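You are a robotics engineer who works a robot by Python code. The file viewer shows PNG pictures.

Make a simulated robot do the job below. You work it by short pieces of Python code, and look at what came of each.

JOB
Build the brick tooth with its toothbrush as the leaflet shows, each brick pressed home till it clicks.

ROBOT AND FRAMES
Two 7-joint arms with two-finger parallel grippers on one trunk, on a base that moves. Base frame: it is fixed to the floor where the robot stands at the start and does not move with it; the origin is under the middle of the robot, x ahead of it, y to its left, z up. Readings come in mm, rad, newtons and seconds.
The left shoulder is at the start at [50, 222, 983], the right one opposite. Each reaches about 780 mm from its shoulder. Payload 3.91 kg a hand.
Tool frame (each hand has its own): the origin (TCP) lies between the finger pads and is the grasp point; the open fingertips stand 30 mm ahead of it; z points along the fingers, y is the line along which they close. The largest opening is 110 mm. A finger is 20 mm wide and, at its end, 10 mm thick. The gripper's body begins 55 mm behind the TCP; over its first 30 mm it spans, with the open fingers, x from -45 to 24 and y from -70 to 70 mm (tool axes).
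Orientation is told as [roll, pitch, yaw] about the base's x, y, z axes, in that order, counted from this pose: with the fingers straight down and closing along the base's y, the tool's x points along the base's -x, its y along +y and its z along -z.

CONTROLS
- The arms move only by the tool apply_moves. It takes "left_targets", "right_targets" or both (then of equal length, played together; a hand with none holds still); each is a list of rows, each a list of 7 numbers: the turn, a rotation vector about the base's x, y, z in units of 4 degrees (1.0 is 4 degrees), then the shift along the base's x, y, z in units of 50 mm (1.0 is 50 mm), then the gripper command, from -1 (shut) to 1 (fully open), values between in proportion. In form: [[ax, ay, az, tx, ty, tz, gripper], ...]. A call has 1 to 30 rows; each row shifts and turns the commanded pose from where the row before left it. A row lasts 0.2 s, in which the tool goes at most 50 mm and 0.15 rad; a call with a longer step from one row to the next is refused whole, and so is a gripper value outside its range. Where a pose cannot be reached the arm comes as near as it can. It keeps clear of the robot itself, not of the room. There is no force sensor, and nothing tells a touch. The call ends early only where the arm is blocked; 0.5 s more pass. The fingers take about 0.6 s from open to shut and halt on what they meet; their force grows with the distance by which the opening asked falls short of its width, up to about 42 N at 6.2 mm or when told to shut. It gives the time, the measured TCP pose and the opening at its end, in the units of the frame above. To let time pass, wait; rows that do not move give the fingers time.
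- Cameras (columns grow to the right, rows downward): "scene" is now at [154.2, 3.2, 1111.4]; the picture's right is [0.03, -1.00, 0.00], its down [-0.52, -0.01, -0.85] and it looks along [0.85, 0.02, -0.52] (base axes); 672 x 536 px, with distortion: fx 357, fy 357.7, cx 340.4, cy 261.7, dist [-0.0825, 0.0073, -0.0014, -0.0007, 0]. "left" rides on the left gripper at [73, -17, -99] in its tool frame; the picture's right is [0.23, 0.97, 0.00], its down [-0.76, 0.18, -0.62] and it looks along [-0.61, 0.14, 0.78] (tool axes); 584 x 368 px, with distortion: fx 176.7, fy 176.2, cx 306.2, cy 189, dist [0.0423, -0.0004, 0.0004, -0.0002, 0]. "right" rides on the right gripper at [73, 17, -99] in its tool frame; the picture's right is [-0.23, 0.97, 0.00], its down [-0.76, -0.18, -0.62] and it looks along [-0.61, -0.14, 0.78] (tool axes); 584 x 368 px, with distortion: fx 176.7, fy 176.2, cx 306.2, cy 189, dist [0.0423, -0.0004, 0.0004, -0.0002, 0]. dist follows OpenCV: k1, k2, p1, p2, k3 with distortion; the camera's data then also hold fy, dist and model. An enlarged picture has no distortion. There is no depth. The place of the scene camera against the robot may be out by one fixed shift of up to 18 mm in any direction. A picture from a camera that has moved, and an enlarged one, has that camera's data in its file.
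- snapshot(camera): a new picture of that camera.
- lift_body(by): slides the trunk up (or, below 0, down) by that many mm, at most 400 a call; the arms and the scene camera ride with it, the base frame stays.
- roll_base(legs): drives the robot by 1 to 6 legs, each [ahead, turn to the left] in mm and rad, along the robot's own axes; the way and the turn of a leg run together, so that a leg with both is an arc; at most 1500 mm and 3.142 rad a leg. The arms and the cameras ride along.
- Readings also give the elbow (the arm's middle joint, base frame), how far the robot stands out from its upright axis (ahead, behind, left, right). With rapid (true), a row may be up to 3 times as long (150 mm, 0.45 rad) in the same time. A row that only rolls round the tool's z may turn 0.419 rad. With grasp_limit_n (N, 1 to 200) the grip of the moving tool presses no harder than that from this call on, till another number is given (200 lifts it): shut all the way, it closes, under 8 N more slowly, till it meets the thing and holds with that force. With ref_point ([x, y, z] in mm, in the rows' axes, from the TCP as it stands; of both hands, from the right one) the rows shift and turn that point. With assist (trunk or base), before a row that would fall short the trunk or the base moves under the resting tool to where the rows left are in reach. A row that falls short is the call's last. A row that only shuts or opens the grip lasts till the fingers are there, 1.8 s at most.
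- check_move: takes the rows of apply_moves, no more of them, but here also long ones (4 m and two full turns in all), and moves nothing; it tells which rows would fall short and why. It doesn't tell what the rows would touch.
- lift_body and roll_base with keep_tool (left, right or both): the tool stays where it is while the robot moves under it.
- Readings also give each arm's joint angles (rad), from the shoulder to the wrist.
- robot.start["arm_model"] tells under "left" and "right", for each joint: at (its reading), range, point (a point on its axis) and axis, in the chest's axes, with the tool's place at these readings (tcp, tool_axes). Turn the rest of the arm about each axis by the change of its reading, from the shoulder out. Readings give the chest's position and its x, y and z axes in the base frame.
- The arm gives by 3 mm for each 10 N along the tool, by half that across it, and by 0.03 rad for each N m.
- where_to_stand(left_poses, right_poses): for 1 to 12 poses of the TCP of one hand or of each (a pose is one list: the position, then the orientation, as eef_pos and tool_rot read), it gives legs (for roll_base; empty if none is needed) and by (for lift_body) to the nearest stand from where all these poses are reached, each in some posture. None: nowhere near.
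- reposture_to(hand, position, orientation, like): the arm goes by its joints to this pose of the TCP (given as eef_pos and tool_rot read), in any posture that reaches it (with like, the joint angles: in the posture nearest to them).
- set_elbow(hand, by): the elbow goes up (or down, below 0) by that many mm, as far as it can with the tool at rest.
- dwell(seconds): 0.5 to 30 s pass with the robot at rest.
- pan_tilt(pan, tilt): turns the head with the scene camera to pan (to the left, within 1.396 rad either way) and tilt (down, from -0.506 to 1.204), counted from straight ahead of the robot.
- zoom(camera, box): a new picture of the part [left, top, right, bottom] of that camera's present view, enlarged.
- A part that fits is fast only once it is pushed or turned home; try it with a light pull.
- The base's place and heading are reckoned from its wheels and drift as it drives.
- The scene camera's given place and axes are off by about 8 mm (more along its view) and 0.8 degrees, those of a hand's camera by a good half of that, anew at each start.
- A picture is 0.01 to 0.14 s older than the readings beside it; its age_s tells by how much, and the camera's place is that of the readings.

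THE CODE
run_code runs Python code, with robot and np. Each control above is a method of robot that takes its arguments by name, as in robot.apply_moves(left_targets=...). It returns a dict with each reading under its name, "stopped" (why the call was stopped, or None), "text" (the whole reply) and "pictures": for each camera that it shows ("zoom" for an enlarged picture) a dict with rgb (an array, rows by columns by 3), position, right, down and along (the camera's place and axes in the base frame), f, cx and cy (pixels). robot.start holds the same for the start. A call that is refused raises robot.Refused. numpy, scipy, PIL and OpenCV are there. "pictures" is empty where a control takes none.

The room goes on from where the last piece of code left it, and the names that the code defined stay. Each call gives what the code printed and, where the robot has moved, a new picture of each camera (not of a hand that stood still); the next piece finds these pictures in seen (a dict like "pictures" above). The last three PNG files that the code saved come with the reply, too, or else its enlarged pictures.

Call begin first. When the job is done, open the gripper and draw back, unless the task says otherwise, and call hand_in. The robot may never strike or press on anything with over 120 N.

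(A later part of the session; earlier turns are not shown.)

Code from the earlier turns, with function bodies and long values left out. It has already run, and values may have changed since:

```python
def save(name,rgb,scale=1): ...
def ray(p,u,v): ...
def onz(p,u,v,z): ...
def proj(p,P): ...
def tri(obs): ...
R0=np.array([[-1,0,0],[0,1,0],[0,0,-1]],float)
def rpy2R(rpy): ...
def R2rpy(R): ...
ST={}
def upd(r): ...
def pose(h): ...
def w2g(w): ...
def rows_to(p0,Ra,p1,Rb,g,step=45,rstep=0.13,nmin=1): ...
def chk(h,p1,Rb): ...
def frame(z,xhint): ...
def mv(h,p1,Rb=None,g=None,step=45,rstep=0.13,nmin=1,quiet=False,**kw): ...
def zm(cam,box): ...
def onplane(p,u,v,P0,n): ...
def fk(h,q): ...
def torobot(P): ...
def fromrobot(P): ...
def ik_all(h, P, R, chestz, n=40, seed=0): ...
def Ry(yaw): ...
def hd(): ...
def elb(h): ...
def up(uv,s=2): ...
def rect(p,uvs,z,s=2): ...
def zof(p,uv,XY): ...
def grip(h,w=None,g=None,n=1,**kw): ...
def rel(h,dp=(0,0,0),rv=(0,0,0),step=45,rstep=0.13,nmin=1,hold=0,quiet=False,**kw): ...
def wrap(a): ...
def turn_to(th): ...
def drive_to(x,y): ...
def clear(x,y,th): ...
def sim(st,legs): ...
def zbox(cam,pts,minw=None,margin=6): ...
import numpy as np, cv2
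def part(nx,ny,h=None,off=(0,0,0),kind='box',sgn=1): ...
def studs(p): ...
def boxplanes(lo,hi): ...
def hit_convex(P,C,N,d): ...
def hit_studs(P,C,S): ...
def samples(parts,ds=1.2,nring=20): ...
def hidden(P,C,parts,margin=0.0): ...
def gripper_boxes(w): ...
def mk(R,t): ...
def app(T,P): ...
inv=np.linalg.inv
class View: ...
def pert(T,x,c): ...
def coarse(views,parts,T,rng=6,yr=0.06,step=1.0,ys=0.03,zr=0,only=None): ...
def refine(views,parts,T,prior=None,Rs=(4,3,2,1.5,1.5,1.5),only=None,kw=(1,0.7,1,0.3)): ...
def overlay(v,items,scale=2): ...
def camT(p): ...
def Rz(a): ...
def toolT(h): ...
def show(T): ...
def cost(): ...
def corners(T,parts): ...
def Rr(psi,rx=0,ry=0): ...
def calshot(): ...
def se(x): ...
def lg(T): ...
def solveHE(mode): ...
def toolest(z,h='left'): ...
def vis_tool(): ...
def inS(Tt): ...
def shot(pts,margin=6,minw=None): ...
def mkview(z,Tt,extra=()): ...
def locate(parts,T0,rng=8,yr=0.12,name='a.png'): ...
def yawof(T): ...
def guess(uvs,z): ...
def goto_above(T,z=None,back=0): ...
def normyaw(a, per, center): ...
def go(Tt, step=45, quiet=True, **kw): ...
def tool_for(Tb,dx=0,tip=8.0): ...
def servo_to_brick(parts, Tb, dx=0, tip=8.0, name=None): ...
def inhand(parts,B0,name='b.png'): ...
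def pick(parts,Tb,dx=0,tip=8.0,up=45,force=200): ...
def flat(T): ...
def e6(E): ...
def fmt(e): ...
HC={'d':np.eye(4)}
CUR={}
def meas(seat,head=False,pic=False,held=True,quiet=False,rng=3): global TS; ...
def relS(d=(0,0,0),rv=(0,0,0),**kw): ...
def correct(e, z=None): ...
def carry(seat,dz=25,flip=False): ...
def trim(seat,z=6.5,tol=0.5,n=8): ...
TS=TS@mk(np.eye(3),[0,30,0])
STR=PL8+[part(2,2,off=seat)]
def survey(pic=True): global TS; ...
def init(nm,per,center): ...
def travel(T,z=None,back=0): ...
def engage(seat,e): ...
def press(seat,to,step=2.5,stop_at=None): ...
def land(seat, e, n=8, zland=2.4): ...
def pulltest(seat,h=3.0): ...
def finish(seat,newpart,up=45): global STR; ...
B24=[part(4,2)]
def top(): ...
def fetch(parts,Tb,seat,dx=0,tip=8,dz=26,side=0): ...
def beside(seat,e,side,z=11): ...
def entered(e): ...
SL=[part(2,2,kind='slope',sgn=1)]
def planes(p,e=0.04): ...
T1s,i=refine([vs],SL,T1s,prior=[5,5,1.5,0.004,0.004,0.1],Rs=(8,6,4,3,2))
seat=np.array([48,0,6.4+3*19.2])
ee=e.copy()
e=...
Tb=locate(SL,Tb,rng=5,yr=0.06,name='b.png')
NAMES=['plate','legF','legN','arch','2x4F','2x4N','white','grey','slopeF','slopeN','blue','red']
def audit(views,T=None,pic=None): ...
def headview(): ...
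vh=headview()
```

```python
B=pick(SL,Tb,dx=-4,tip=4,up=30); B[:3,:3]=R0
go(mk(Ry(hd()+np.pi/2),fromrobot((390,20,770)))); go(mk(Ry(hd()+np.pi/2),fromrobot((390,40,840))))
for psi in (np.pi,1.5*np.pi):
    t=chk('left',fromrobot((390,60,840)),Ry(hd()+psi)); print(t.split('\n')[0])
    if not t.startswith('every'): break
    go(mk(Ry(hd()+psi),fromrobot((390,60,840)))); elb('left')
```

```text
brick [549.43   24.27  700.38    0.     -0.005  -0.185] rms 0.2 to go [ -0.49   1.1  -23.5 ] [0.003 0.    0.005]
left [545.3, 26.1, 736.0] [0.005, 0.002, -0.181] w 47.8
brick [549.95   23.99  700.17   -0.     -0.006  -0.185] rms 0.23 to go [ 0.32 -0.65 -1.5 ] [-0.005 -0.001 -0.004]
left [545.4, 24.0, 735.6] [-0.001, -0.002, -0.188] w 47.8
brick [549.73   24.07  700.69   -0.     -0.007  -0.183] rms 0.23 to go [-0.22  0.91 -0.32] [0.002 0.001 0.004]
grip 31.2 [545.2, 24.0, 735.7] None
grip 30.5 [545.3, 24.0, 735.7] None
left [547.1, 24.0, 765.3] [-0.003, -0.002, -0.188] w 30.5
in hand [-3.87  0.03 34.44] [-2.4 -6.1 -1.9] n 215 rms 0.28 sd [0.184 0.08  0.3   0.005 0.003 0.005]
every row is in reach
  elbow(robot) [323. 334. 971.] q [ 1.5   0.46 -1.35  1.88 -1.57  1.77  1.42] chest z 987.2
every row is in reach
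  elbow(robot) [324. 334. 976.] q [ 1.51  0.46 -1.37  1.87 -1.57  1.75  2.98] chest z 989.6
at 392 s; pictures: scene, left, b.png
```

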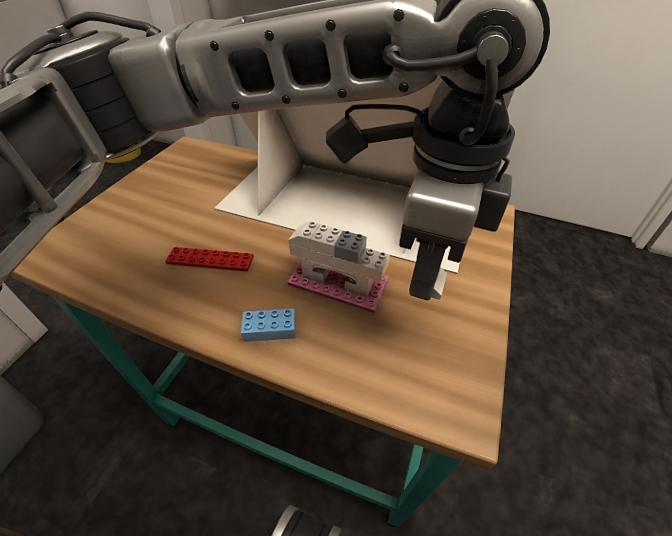

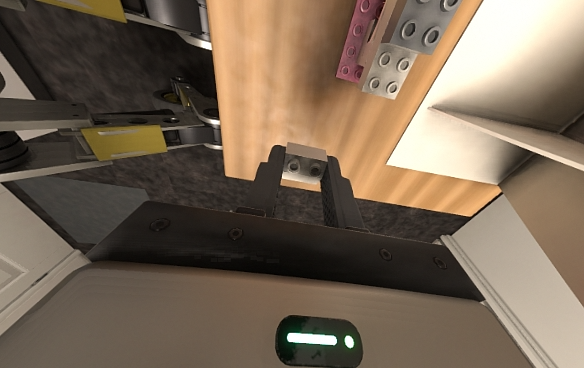

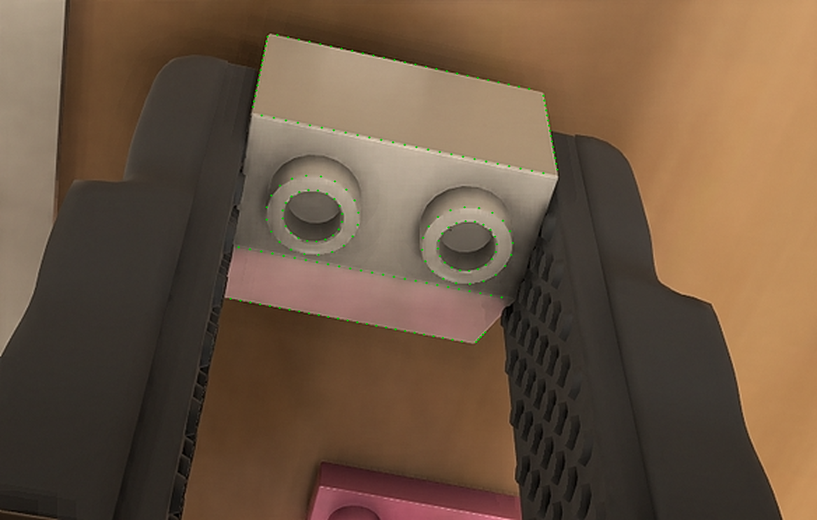

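```python
SLN=[part(2,2,kind='slope',sgn=-1)]
B2_=B@mk(Rz(np.pi),[0,0,0]); CUR.update(parts=SLN,B=B2_)
seat=np.array([-48,0,6.4+3*19.2])
Tt=TS@mk(np.eye(3),seat+[-3.5,0,27])@inv(B2_); print(torobot(Tt[:3,3]),R2rpy(Tt[:3,:3]))
print(chk('left',[*Tt[:2,3],840],Tt[:3,:3]))
go(mk(Tt[:3,:3],[*Tt[:2,3],840]),step=30); go(Tt,step=15); elb('left')
e=meas(seat,head=True,pic=1)
if abs(e[0]+3.5)<2.5 and abs(e[1])<3: e=beside(seat,e,-2.5)
```

```text
[445.596 127.47  824.938] [0.    0.    2.941]
every row is in reach
  elbow(robot) [302. 374. 969.] q [ 1.48  0.61 -1.37  1.74 -1.62  1.73  2.69] chest z 989.6
hand  xyz  -4.43  -0.25  26.73  mrad  -2.8   4.2  -1.0 | n 1191 rms 0.29 0.27 | slip [-0.07 -0.05  0.13] | S [692.52  32.63 699.83  -0.2 ]
both  xyz  -4.35  -0.24  26.85  mrad  -4.0   4.2  -1.3 | n 2428 285 rms 0.32 0.28
hand  xyz  -2.98   0.60  11.16  mrad  -3.4   6.6  -2.8 | n 1155 rms 0.30 0.32 | slip [-0.05 -0.02  0.12] | S [692.6    33.05  699.8    -0.198]
both  xyz  -3.00   0.59  11.13  mrad  -5.1   7.3  -3.3 | n 2169 270 rms 0.32 0.33
at 394 s; pictures: scene, left, a.png, b.png
```

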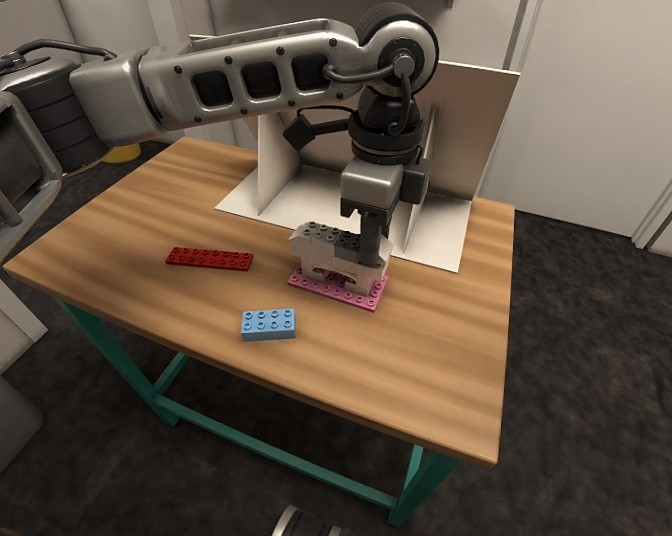

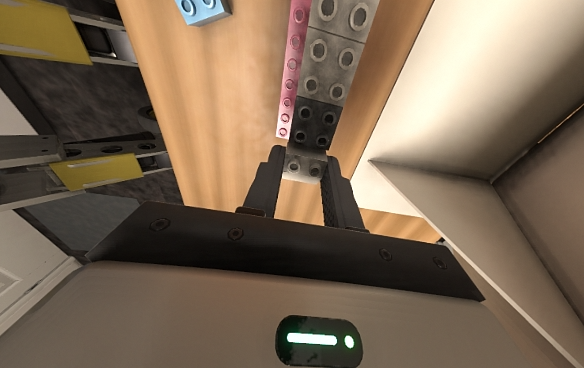

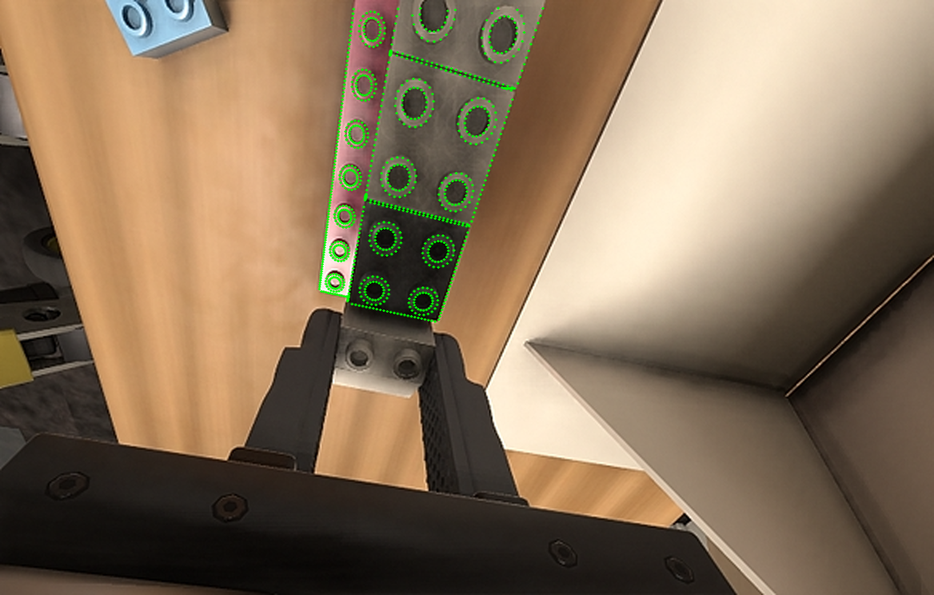

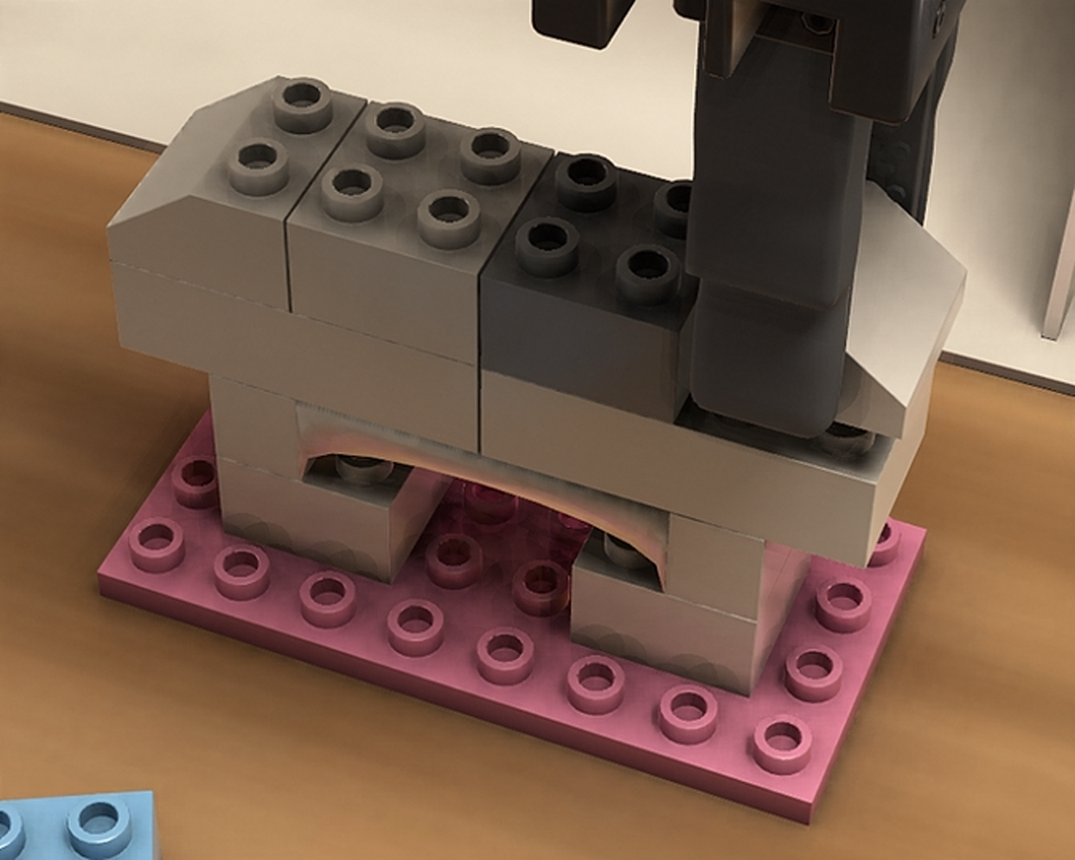

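```python
ee=e.copy(); ee[0]+=1.0; ee[4]*=0.5; correct(ee,8.5); e=meas(seat,head=True)
e=land(seat,e)
e=meas(seat,head=True)
if entered(e) and entered(CUR['e2']):
    e=press(seat,-9.5); e=meas(seat,head=True,pic=1)
```

```text
hand  xyz   0.00  -1.09   8.37  mrad   1.2  -2.4  -1.5 | n 1208 rms 0.29 0.35 | slip [ 0.13 -0.09 -0.17] | S [691.98   32.72  700.37   -0.197]
both  xyz  -0.21  -1.15   8.08  mrad  -0.9  -0.9  -2.1 | n 2179 252 rms 0.32 0.35
hand  xyz  -0.14   1.24   6.01  mrad  -0.2  -1.4  -4.0 | n 1242 rms 0.30 0.36 | slip [ 0.07 -0.04 -0.08] | S [692.61   32.36  699.3    -0.197]
hand  xyz   0.60   0.36   6.89  mrad   0.6  -2.0  -2.2 | n 1181 rms 0.30 0.35 | slip [ 0.19 -0.08 -0.24] | S [692.73   32.98  699.8    -0.197]
hand  xyz   0.39   0.21   4.12  mrad   6.5   2.3   1.1 | n 1176 rms 0.30 0.28 | slip [ 0.35 -0.12 -0.44] | S [692.14   32.87  699.36   -0.194]
hand  xyz   0.18   0.23   5.22  mrad   5.7  -0.3  -2.4 | n 1137 rms 0.33 0.30 | slip [ 0.41 -0.15 -0.52] | S [692.55   32.85  701.5    -0.193]
hand  xyz   0.44   0.23   4.26  mrad   3.4  -0.3  -2.9 | n 1176 rms 0.30 0.29 | slip [ 0.4  -0.15 -0.54] | S [691.63   33.09  699.97   -0.193]
hand  xyz   0.13   0.21   5.23  mrad   5.5   3.0  -2.8 | n 1155 rms 0.33 0.31 | slip [ 0.35 -0.13 -0.45] | S [691.75   33.84  700.31   -0.193]
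hand  xyz   0.38   0.20   4.30  mrad   3.9   0.0  -3.4 | n 1177 rms 0.30 0.32 | slip [ 0.34 -0.12 -0.43] | S [691.22   34.29  699.61   -0.192]
hand  xyz   0.19   0.23   5.47  mrad   5.8  -6.5  -3.0 | n 1171 rms 0.33 0.31 | slip [ 0.39 -0.14 -0.5 ] | S [689.64   34.21  701.86   -0.192]
hand  xyz   0.42   0.22   4.36  mrad   4.1   0.1  -3.6 | n 1181 rms 0.31 0.32 | slip [ 0.4  -0.14 -0.51] | S [691.22   33.7   699.41   -0.192]
hand  xyz   0.12   0.21   5.46  mrad   5.8  -8.8  -1.7 | n 1162 rms 0.33 0.32 | slip [ 0.34 -0.12 -0.46] | S [689.69   33.24  701.88   -0.194]
hand  xyz   0.29   0.21   4.47  mrad  -0.5   8.7  -1.9 | n 1175 rms 0.31 0.30 | slip [ 0.27 -0.11 -0.36] | S [690.68   33.93  699.62   -0.185]
hand  xyz   0.27   0.13   7.84  mrad   0.6   8.3  -1.7 | n 1182 rms 0.31 0.34 | slip [ 0.18 -0.09 -0.25] | S [691.29   33.28  699.73   -0.184]
hand  xyz   0.27   0.18   4.16  mrad  -6.1   5.3  -4.1 | n 1187 rms 0.29 0.32 | slip [ 0.25 -0.09 -0.29] | S [691.34   32.54  699.97   -0.183]
hand  xyz   0.00   0.13   5.21  mrad  -4.9  -0.8  -3.4 | n 1179 rms 0.33 0.32 | slip [ 0.2  -0.07 -0.27] | S [691.14   33.12  700.67   -0.184]
hand  xyz   0.32   0.18   4.26  mrad  -6.5   5.4  -3.9 | n 1175 rms 0.31 0.30 | slip [ 0.31 -0.09 -0.37] | S [691.51   33.51  699.44   -0.184]
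hand  xyz  -0.00   0.15   5.36  mrad  -4.9   0.3  -3.5 | n 1182 rms 0.32 0.32 | slip [ 0.24 -0.07 -0.31] | S [691.75   32.89  701.69   -0.184]
hand  xyz   0.27   0.17   4.18  mrad  -6.1   5.6  -3.6 | n 1182 rms 0.31 0.31 | slip [ 0.26 -0.08 -0.34] | S [692.17   32.73  700.37   -0.184]
hand  xyz   0.28   0.17   4.19  mrad  -6.3   5.7  -3.7 | n 1183 rms 0.30 0.31 | slip [ 0.25 -0.08 -0.33] | S [692.16   32.74  700.35   -0.184]
both  xyz  -0.03   0.12   3.78  mrad  -7.8   7.9  -4.0 | n 2055 242 rms 0.32 0.31
at 404 s; pictures: scene, left, 1306_zoom.png, 1308_zoom.png, 1310_zoom.png
```

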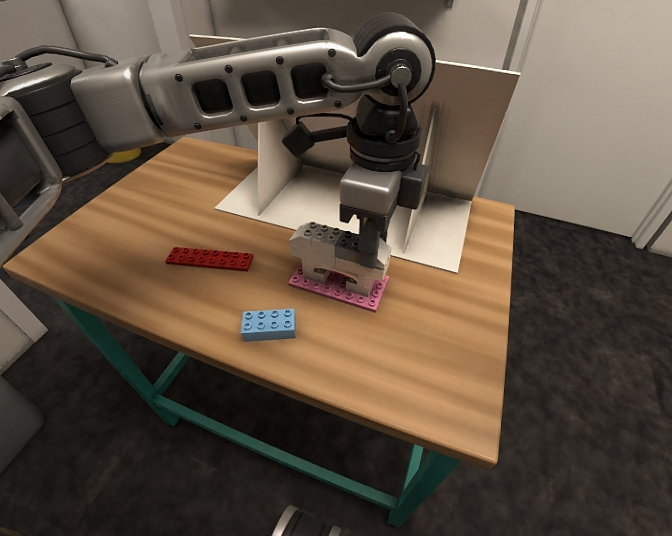

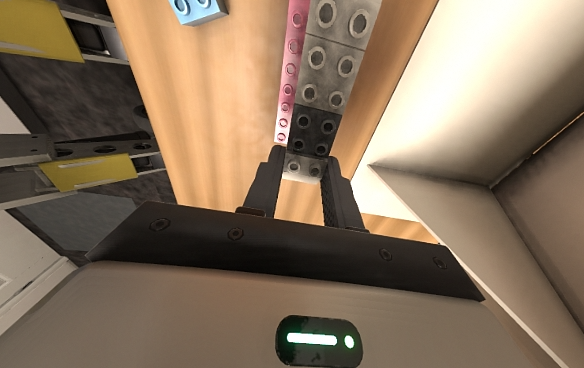

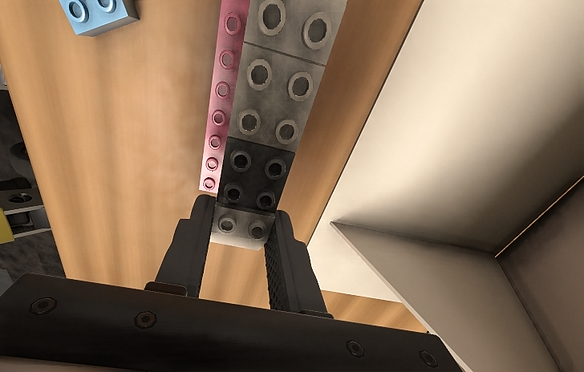

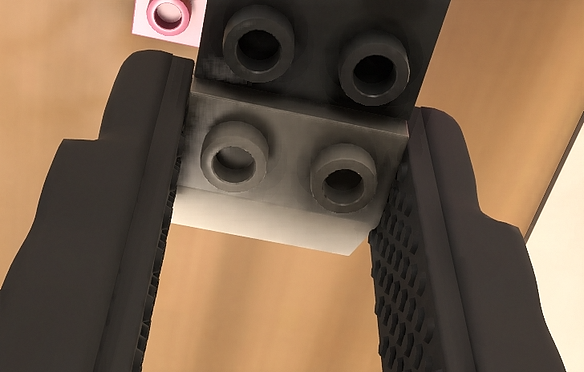

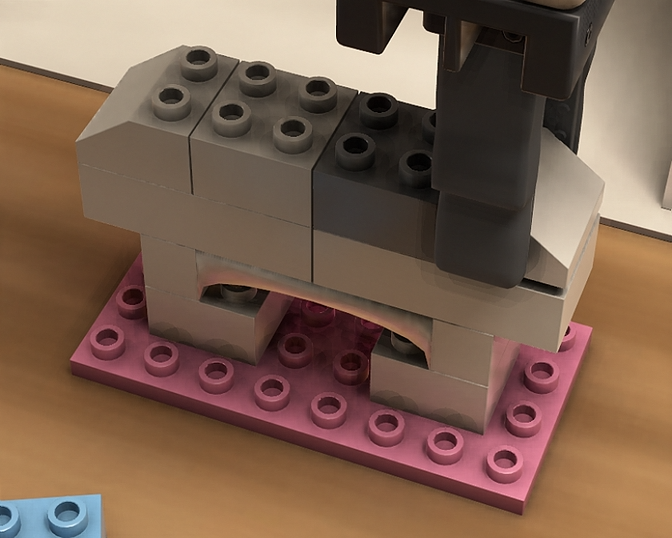

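```python
relS((0,0,0),rv=(0.005,-0.004,0)); e=meas(seat,head=True)
for k in range(5):
    r=relS((0,0,-2.4)); CUR['cmd']-=2.4; print('cmd %.1f'%CUR['cmd'],r['stopped'] or ''); e=meas(seat,head=True,pic=1); e2=CUR['e2']
    if r['stopped'] or np.hypot(e2[0],e2[1])>0.6: print('HALT'); break
```

```text
hand  xyz   0.46   0.24   4.47  mrad   6.0   0.7  -3.1 | n 1173 rms 0.30 0.29 | slip [ 0.43 -0.16 -0.58] | S [691.93   33.58  699.98   -0.183]
both  xyz  -0.03   0.16   3.79  mrad   5.1   3.9  -3.1 | n 2111 247 rms 0.32 0.33
cmd 0.0 
hand  xyz   0.49   0.26   4.45  mrad   4.7   0.8  -3.2 | n 1174 rms 0.29 0.29 | slip [ 0.42 -0.16 -0.57] | S [691.68   33.49  699.75   -0.183]
both  xyz  -0.01   0.20   3.76  mrad   4.2   4.2  -3.0 | n 2112 246 rms 0.33 0.34
cmd -2.4 
hand  xyz   0.41   0.24   3.99  mrad   2.8   2.1  -3.4 | n 1176 rms 0.30 0.28 | slip [ 0.41 -0.16 -0.55] | S [691.78   33.44  700.15   -0.183]
both  xyz  -0.04   0.20   3.36  mrad   2.3   5.3  -3.3 | n 2120 243 rms 0.32 0.32
cmd -4.8 
hand  xyz   0.38   0.23   3.62  mrad   1.8   2.6  -3.4 | n 1179 rms 0.30 0.28 | slip [ 0.39 -0.16 -0.52] | S [692.11   33.49  700.51   -0.183]
both  xyz  -0.07   0.21   3.00  mrad   2.2   5.9  -3.5 | n 2096 248 rms 0.33 0.33
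cmd -7.2 
hand  xyz   0.08   0.13   0.45  mrad   1.2   4.1  -3.8 | n 1177 rms 0.31 0.31 | slip [ 0.05 -0.09 -0.06] | S [691.77   33.28  699.88   -0.182]
both  xyz  -0.05   0.17   0.29  mrad   1.6   5.3  -4.4 | n 2006 218 rms 0.32 0.30
cmd -9.6 
hand  xyz   0.06   0.12   0.38  mrad   1.6   3.6  -3.2 | n 1191 rms 0.30 0.30 | slip [ 0.07 -0.08 -0.07] | S [691.83   33.22  700.02   -0.183]
both  xyz  -0.04   0.18   0.24  mrad   2.3   4.7  -4.0 | n 2019 219 rms 0.32 0.30
at 406 s; pictures: scene, left, a.png, b.png
```

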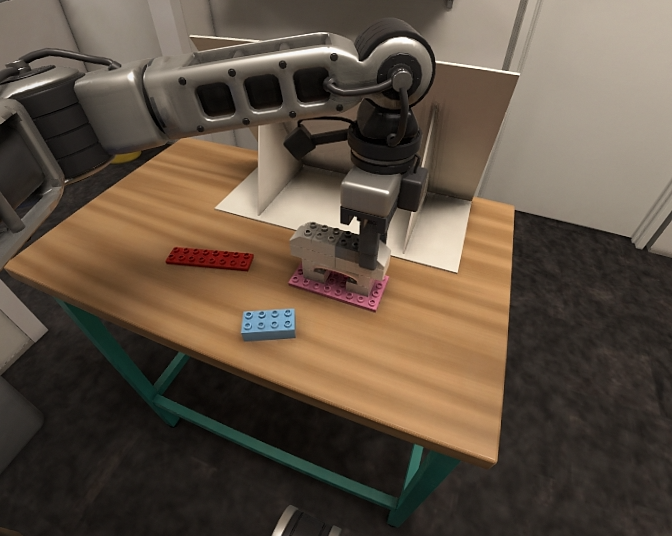

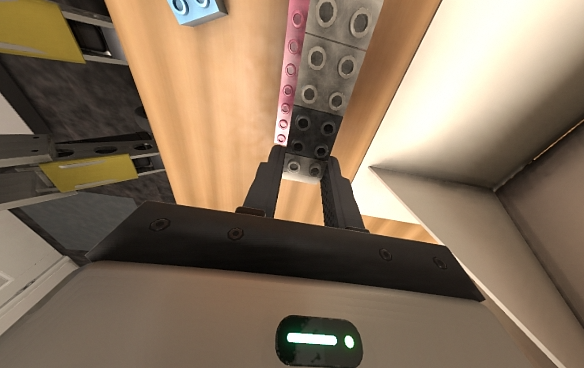

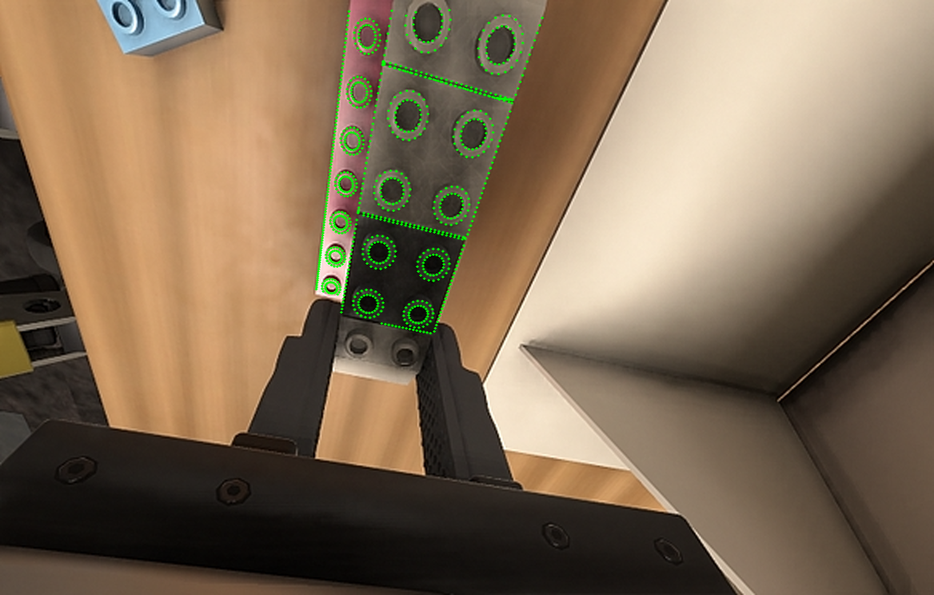

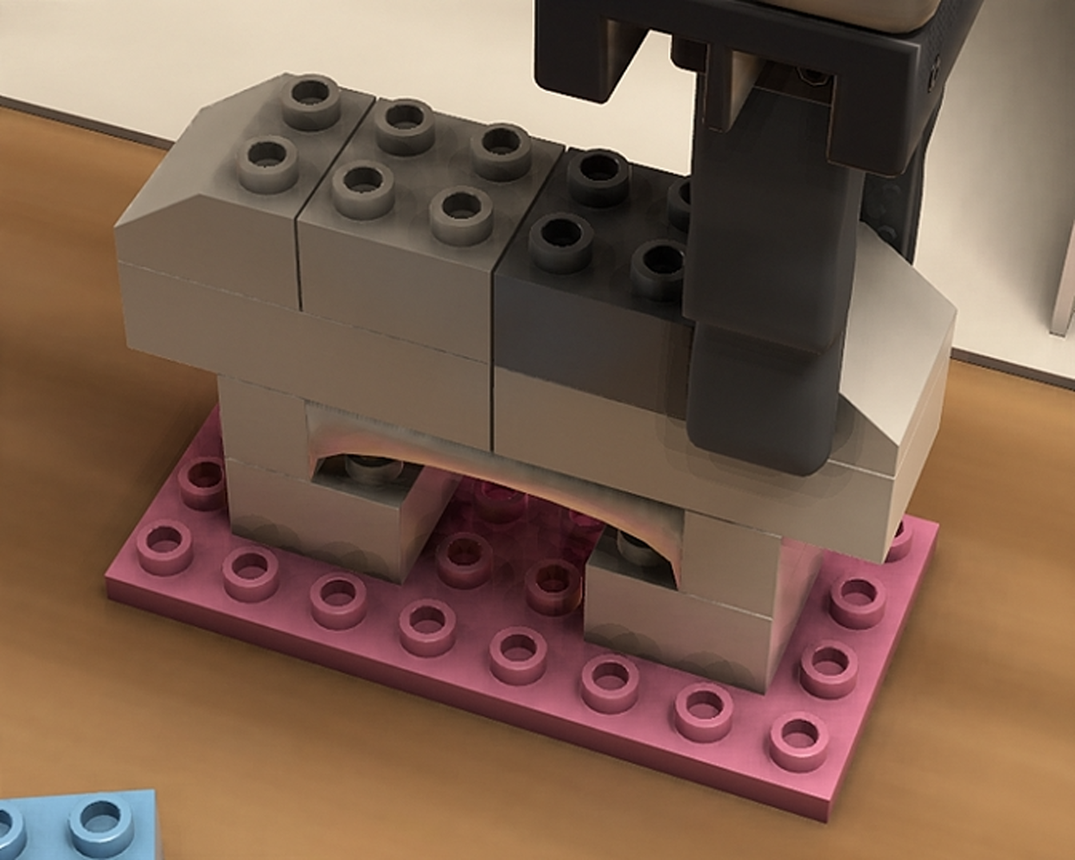

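```python
CUR['cmd']+=2.0
r=relS((0,0,-2.4)); CUR['cmd']-=2.4; e=meas(seat,head=True)
pulltest(seat); finish(seat,SLN[0],up=55)
go(mk(Ry(hd()+1.5*np.pi),fromrobot((385,110,855))))
go(mk(Ry(hd()+np.pi),fromrobot((370,130,855)))); elb('left')
Tb=init('blue',np.pi,1.8); print(yawof(Tb)-hd())
grip('left',w=50)
travel(Tb)
Tb=locate(B24,Tb,name='b.png')
```

```text
hand  xyz   0.04   0.11   0.34  mrad   1.4   3.8  -3.4 | n 1197 rms 0.30 0.31 | slip [ 0.03 -0.08 -0.02] | S [691.75   33.24  699.95   -0.182]
both  xyz  -0.04   0.17   0.23  mrad   2.2   4.8  -4.1 | n 2019 218 rms 0.32 0.30
  if came along : xyz   0.08   0.01   0.73  mrad   1.4   3.7  -1.5 rms 0.27 n 1035 plate z 1.8
  if stayed : xyz   0.08   0.01   0.73  mrad   1.4   3.7  -1.5 rms 0.27 n 1035 plate z 1.8
grip 41.9 [647.2, 40.9, 795.4] None
  elbow(robot) [292. 397. 984.] q [ 1.52  0.7  -1.32  2.04 -1.5   1.78  1.34] chest z 991.4
2.04272820084012
grip 49.2 [661.3, 115.0, 856.9] None
  elbow(robot) [200. 477. 962.] q [ 1.36  1.1  -1.33  2.24 -1.61  1.67  0.04] chest z 988.3
found [762.23  127.65  699.78   -0.     -0.      0.278] n 590 rms 0.18
at 417 s; pictures: scene, left, b.png
```

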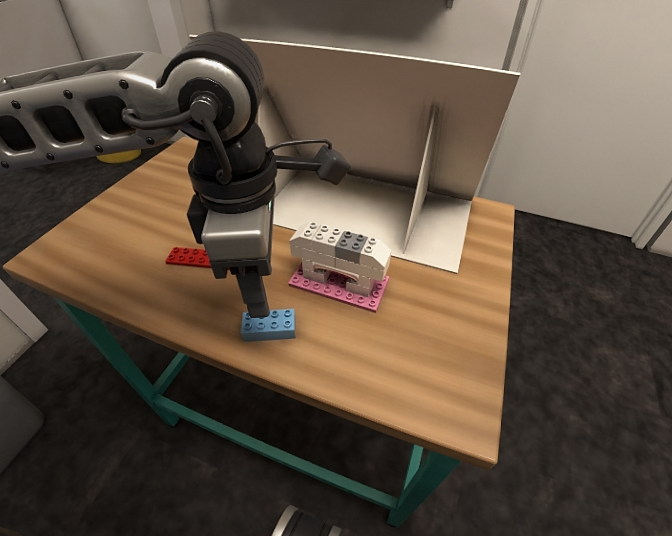

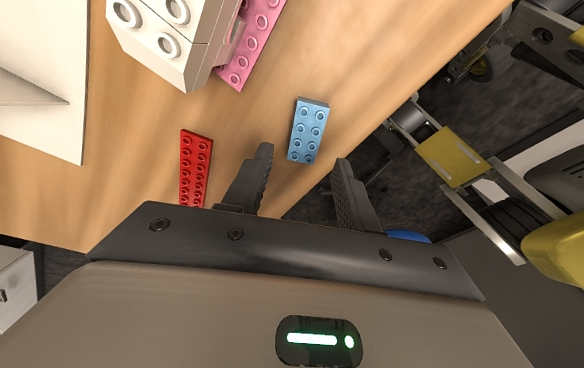

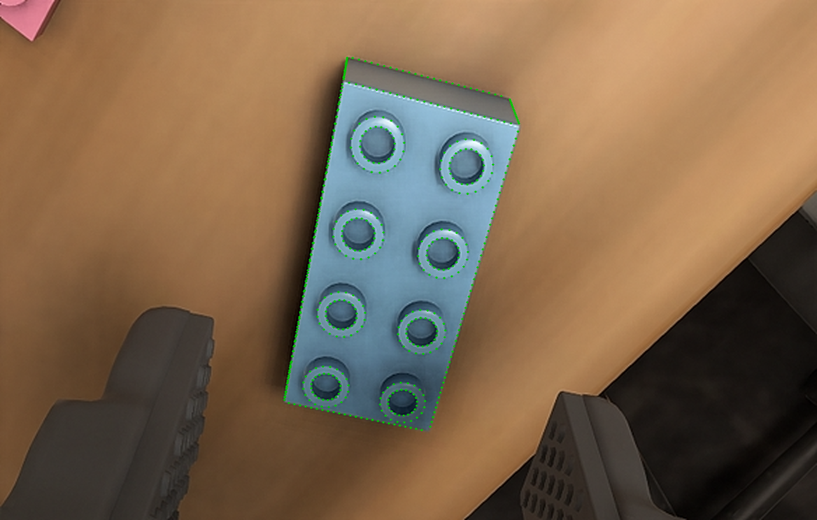

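```python
seat=np.array([0,0,6.4+4*19.2])
e=fetch(B24,Tb,seat,dx=0,tip=5,dz=18)
```

```text
brick [761.92  126.51  699.43   -0.001  -0.001   0.279] rms 0.22 to go [ -1.37  -0.71 -23.04] [ 0.001  0.    -0.003]
left [762.5, 128.8, 735.1] [0.001, 0.0, 0.281] w 49.2
brick [762.15  126.74  699.7    -0.001  -0.001   0.277] rms 0.24 to go [ 0.78 -1.59 -0.16] [-0.001 -0.001 -0.004]
left [761.3, 127.2, 735.6] [0.001, -0.009, 0.274] w 49.2
brick [761.87  126.74  700.49   -0.001  -0.002   0.279] rms 0.24 to go [ 0.62  0.41 -0.13] [-0.004  0.009  0.006]
grip 30.8 [761.5, 127.1, 735.6] None
grip 30.2 [761.5, 127.1, 735.6] None
left [761.6, 128.0, 774.8] [0.001, -0.009, 0.274] w 30.2
in hand [-0.3   0.01 35.31] [-0.3  7.9  0.4] n 458 rms 0.22 sd [0.133 0.058 0.201 0.006 0.004 0.002]
  elbow(robot) [281. 409. 976.] q [ 1.5   0.75 -1.34  1.78 -1.58  1.75 -0.53] chest z 987.3
hand  xyz   2.51   1.62  18.78  mrad  -4.7  15.5   3.9 | n 1106 rms 0.24 0.22 | slip [-0.08  0.   -0.02] | S [691.64   32.92  699.75   -0.186]
both  xyz   2.62   1.63  18.49  mrad  -6.6  15.3   4.0 | n 2351 766 rms 0.32 0.33
at 427 s; pictures: scene, left, a.png, b.png
```

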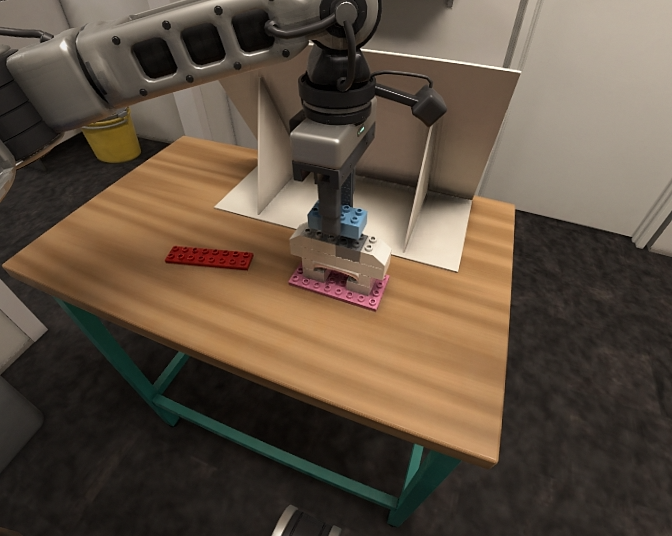

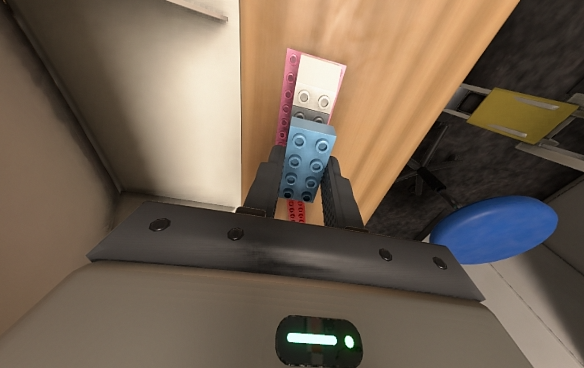

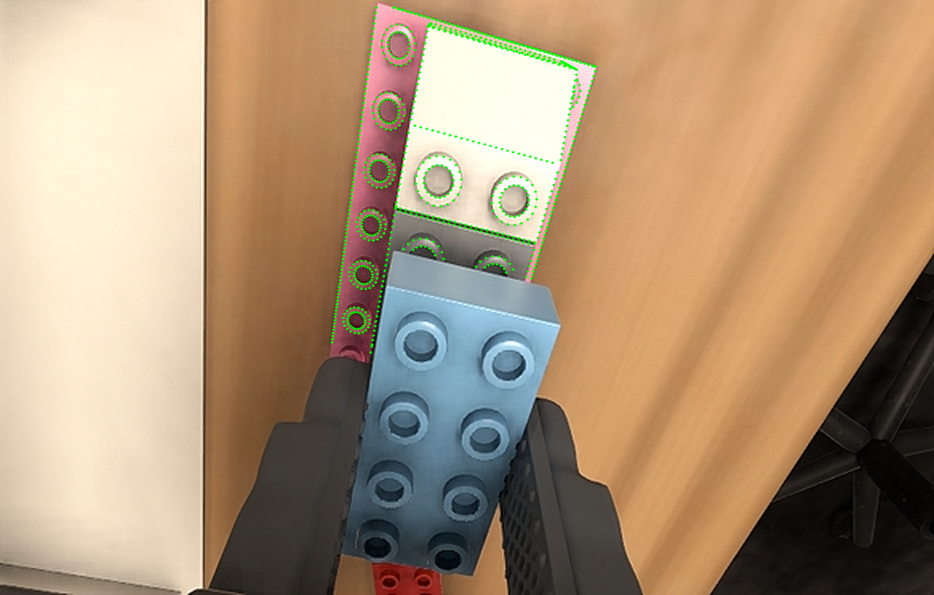

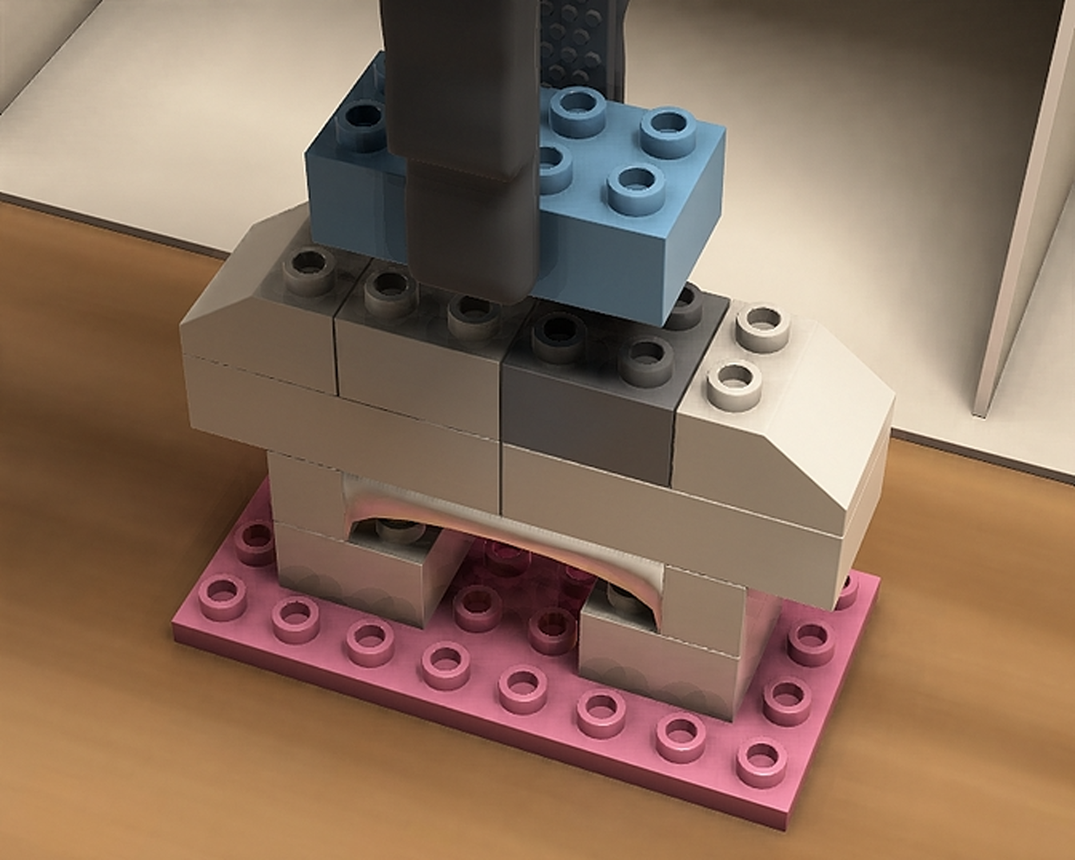

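```python
def meas2(seat,pic=0):
    meas(seat,head=True,quiet=True,pic=pic); return CUR['e2'].copy()
def entered(e):
    L=CUR.get('half',CUR['parts'][0]['nx']*8-8)
    return e[2]+abs(e[4])*L*0.5<4.1 and np.hypot(e[0],abs(e[1])+abs(e[5])*L*0.7)<0.42
def land2(seat,e,n=4,zland=2.4):
    m=e.copy(); k=1; zc=e[2]
    arm=lambda:CUR['E'][:3,3]-CUR['tool'][:3,3]
    def step(z):
        nonlocal zc,m
        rv=-m[3:]; d=-m[:3]-np.cross(rv,arm()); d[2]=z-zc; relS(d,rv,step=10); zc=z; m[:]=0
    for t in range(n):
        for z in ((9.5,6.5,8.0) if t==0 else (7.0,)):
            step(z); e=meas2(seat); k+=1; g=max(1/k,0.3); m+=g*e; zc+=g*(e[2]-zc)
        step(zland); e=meas2(seat); CUR['cmd']=zc
        if entered(e): print('entered'); return e
        k+=1; m[:2]+=max(1/k,0.3)*e[:2]
    return e
def press2(seat,limit=-18,step=2.4,extra=4.8):
    done=None
    while CUR['cmd']>limit:
        r=relS((0,0,-step)); CUR['cmd']-=step; print('cmd %.1f'%CUR['cmd'],r['stopped'] or '',end=' '); e=meas2(seat,pic=1)
        if r['stopped'] or np.hypot(e[0],e[1])>0.7 or abs(CUR['Bm'][2,3]-CUR['B'][2,3])>2.0 or max(abs(e[3]),abs(e[4]))>0.04: print('HALT',CUR['Bm'][:3,3]); break
        if done is None and e[2]<0.6: done=CUR['cmd']
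        if done is not None and CUR['cmd']<=done-extra+0.01: break
    return e
e=land2(seat,CUR['e2'])
if entered(e): e=press2(seat)
```

```text
both  xyz  -0.31   0.14  10.19  mrad   0.3  -1.3  -4.5 | n 2215 762 rms 0.32 0.26
both  xyz  -0.41  -0.06   6.69  mrad  -0.1   0.0  -5.0 | n 2157 764 rms 0.33 0.27
both  xyz  -0.33  -0.06   7.32  mrad  -0.3  -0.2  -4.9 | n 2193 764 rms 0.33 0.26
both  xyz   0.09  -0.03   3.41  mrad   0.1   0.5  -0.1 | n 2148 762 rms 0.33 0.26
entered
cmd 0.0  both  xyz   0.10  -0.08   3.19  mrad  -1.5   0.2  -0.9 | n 2150 765 rms 0.34 0.26
cmd -2.4  both  xyz   0.10  -0.07   3.03  mrad  -5.0   1.4  -1.0 | n 2151 763 rms 0.34 0.26
cmd -4.8  both  xyz   0.10  -0.08   2.84  mrad  -2.9   0.9  -1.2 | n 2148 762 rms 0.34 0.26
cmd -7.2  both  xyz   0.09  -0.09   2.69  mrad  -4.3   2.3  -1.3 | n 2144 763 rms 0.34 0.27
cmd -9.6  both  xyz   0.03  -0.08  -0.09  mrad  -4.8   0.5  -0.7 | n 2088 705 rms 0.35 0.24
cmd -12.0  both  xyz   0.03  -0.09  -0.10  mrad  -4.8   0.7  -0.9 | n 2098 706 rms 0.35 0.23
cmd -14.4  both  xyz   0.03  -0.08  -0.09  mrad  -5.6   0.6  -0.8 | n 2095 708 rms 0.35 0.23
at 432 s; pictures: scene, left, a.png, b.png
```

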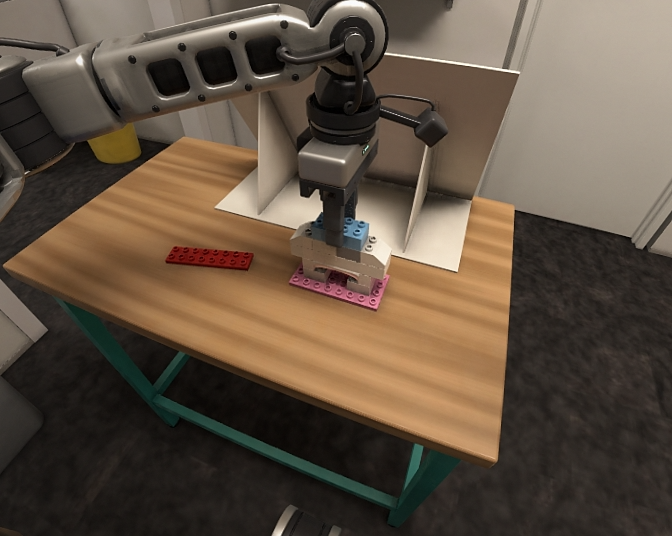

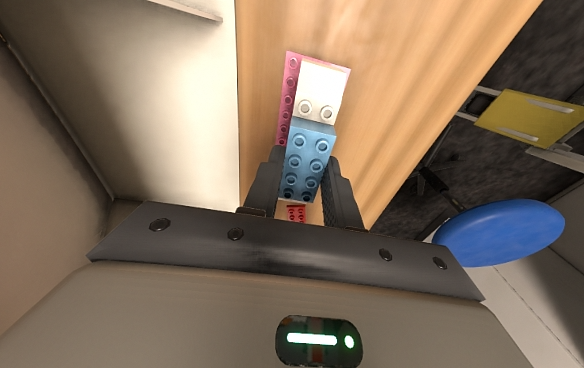

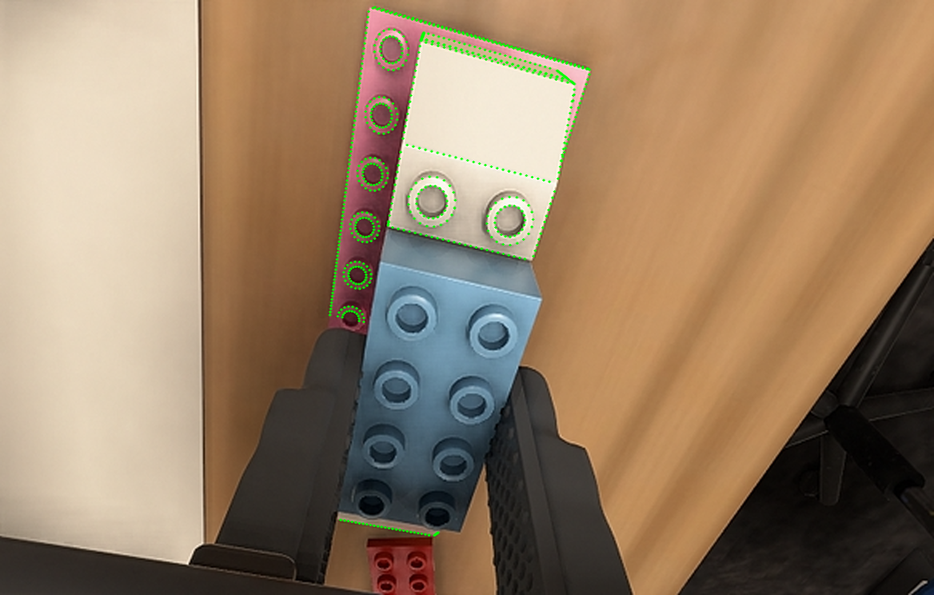

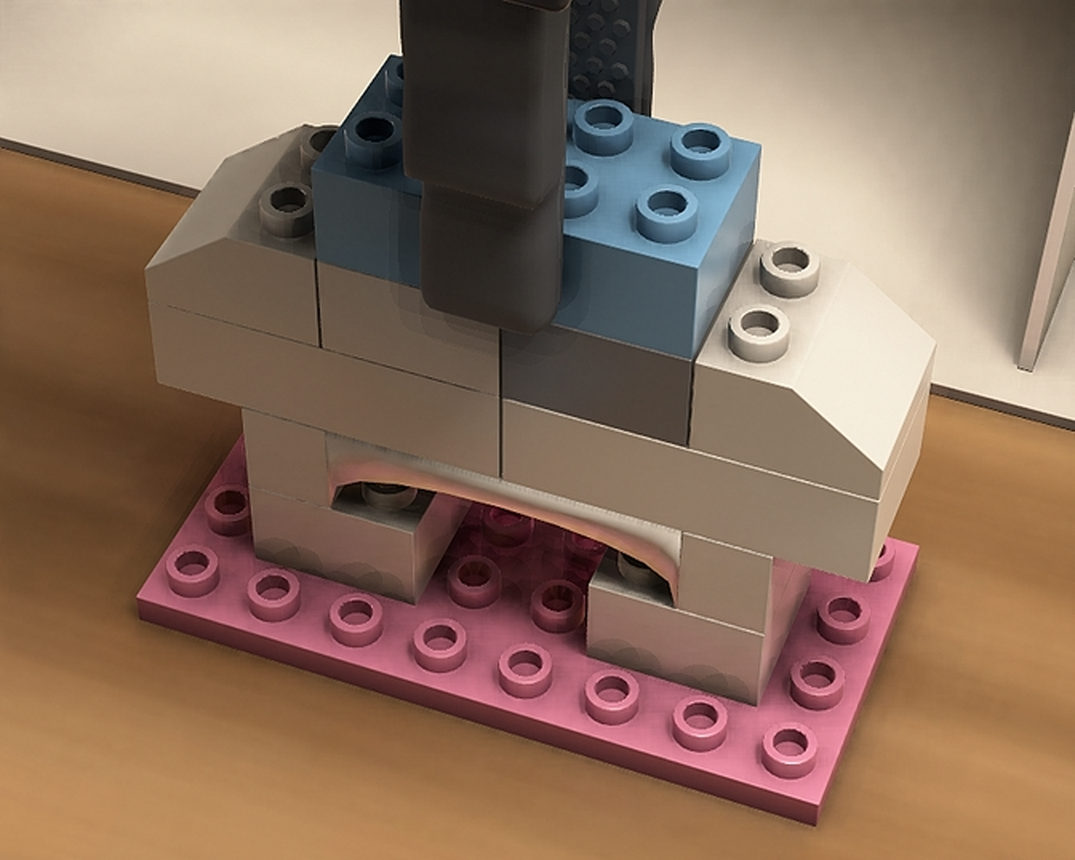

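```python
pulltest(seat); finish(seat,B24[0]); survey()
RED=[part(8,2,6.4)]
Tb=init('red',np.pi,1.8); print(yawof(Tb)-hd())
grip('left',w=50)
travel(Tb,back=16)
Tb=locate(RED,Tb,name='b.png'); print(torobot(Tb[:3,3]),torobot(TS[:3,3]))
```

```text
if came along : xyz   0.01  -0.03   0.04  mrad  -2.9   0.6  -0.1 rms 0.21 n 743 plate z 2.3
  if stayed : xyz   0.01  -0.03   0.04  mrad  -2.9   0.6  -0.1 rms 0.21 n 743 plate z 2.3
grip 42.5 [690.8, 32.1, 817.7] None
S [690.8    33.67  699.99    0.006  -0.001  -0.182] n 1599 rms 0.22
1.879496790885682
grip 50.2 [690.9, 31.8, 861.9] None
  elbow(robot) [161. 496. 973.] q [ 1.37  1.26 -1.33  1.83 -1.62  1.63 -0.69] chest z 989.6
found [890.28   27.94  699.15   -0.      0.      0.074] n 1034 rms 0.22
[411.266 369.748 699.152] [444.54  172.976 699.5  ]
at 440 s; pictures: scene, left, a.png, b.png
```

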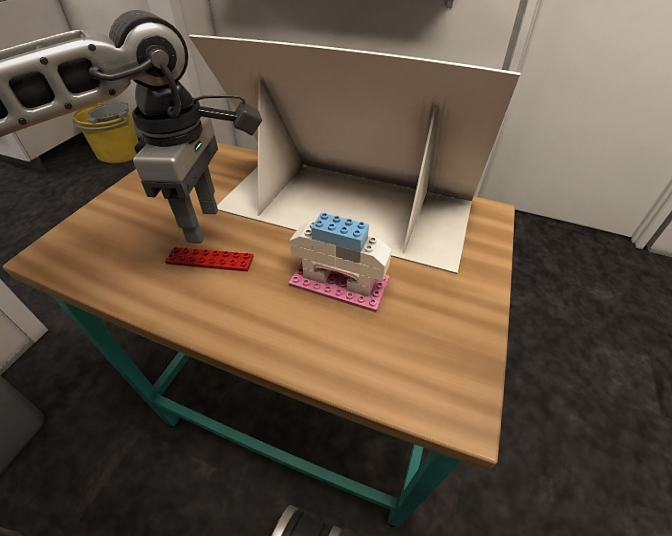

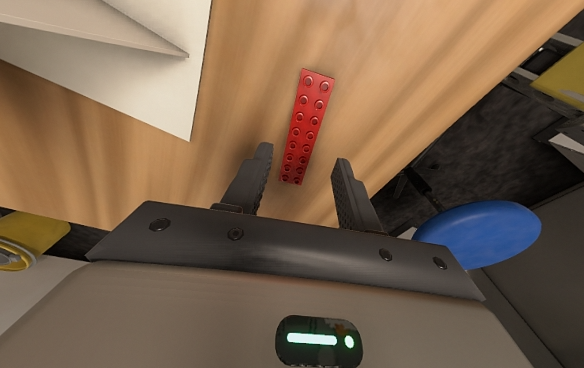

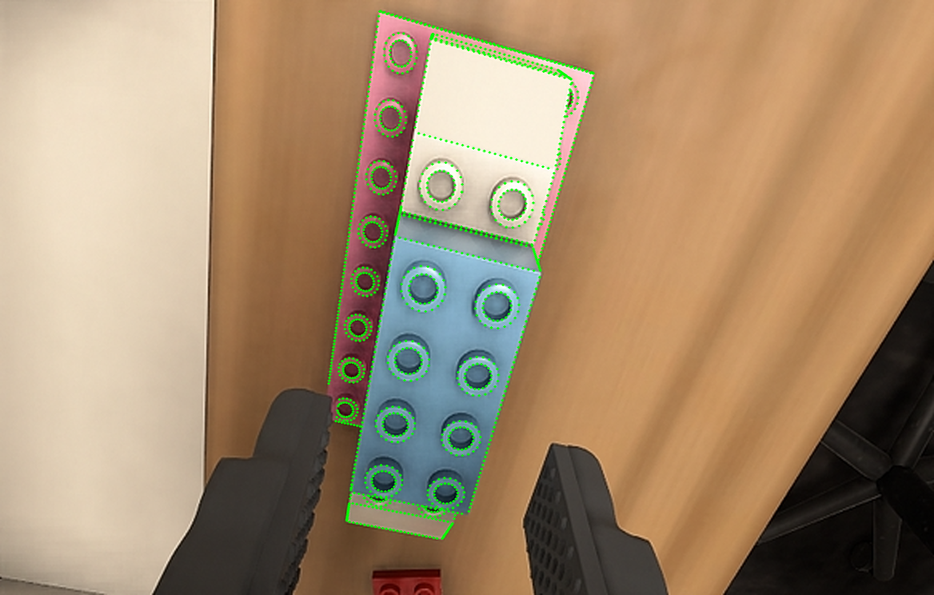

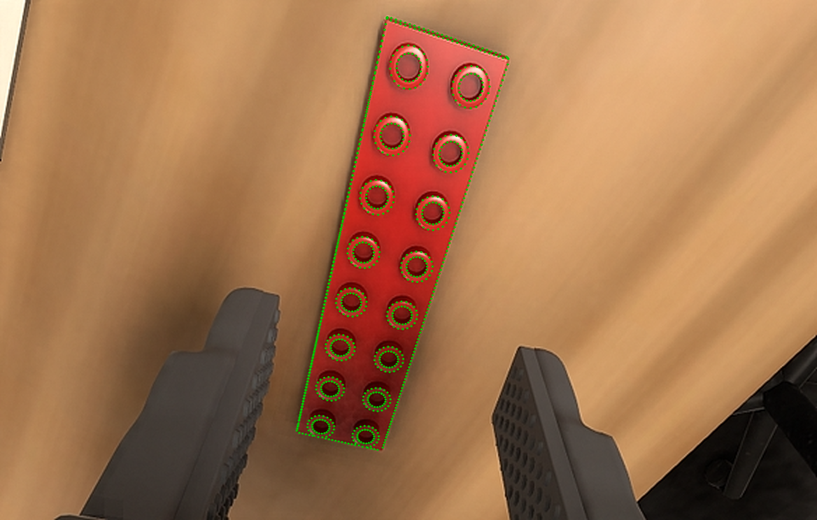

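```python
dx=-16
T1=tool_for(Tb,dx,20); go(T1,step=25)
T,d,rv=servo_to_brick(RED,Tb,dx,5.0)
rel('left',d,rv,step=8)
T,d,rv=servo_to_brick(RED,T,dx,0.8)
rel('left',d,rv*0.6,step=3)
T,d,rv=servo_to_brick(RED,T,dx,0.8,name='b.png')
zs=zbox('scene',app(inv(HC['d']),corners(T,RED)),margin=3); save('a.png',zs['rgb'],1.5)
```

```text
brick [890.22   27.43  699.85   -0.      0.      0.074] rms 0.23 to go [  0.45   0.35 -15.93] [-0.003  0.001  0.002]
left [873.5, 25.3, 733.9] [0.003, -0.001, 0.071] w 50.2
brick [890.18   27.26  699.33   -0.001   0.      0.073] rms 0.23 to go [-0.    1.13 -4.26] [-0.003  0.001  0.002]
left [874.5, 26.3, 730.6] [0.003, -0.001, 0.071] w 50.2
brick [889.9    27.67  699.49   -0.001  -0.      0.074] rms 0.23 to go [-0.88 -0.11  0.08] [-0.002  0.001  0.002]
at 442 s; pictures: scene, left, b.png, a.png
```

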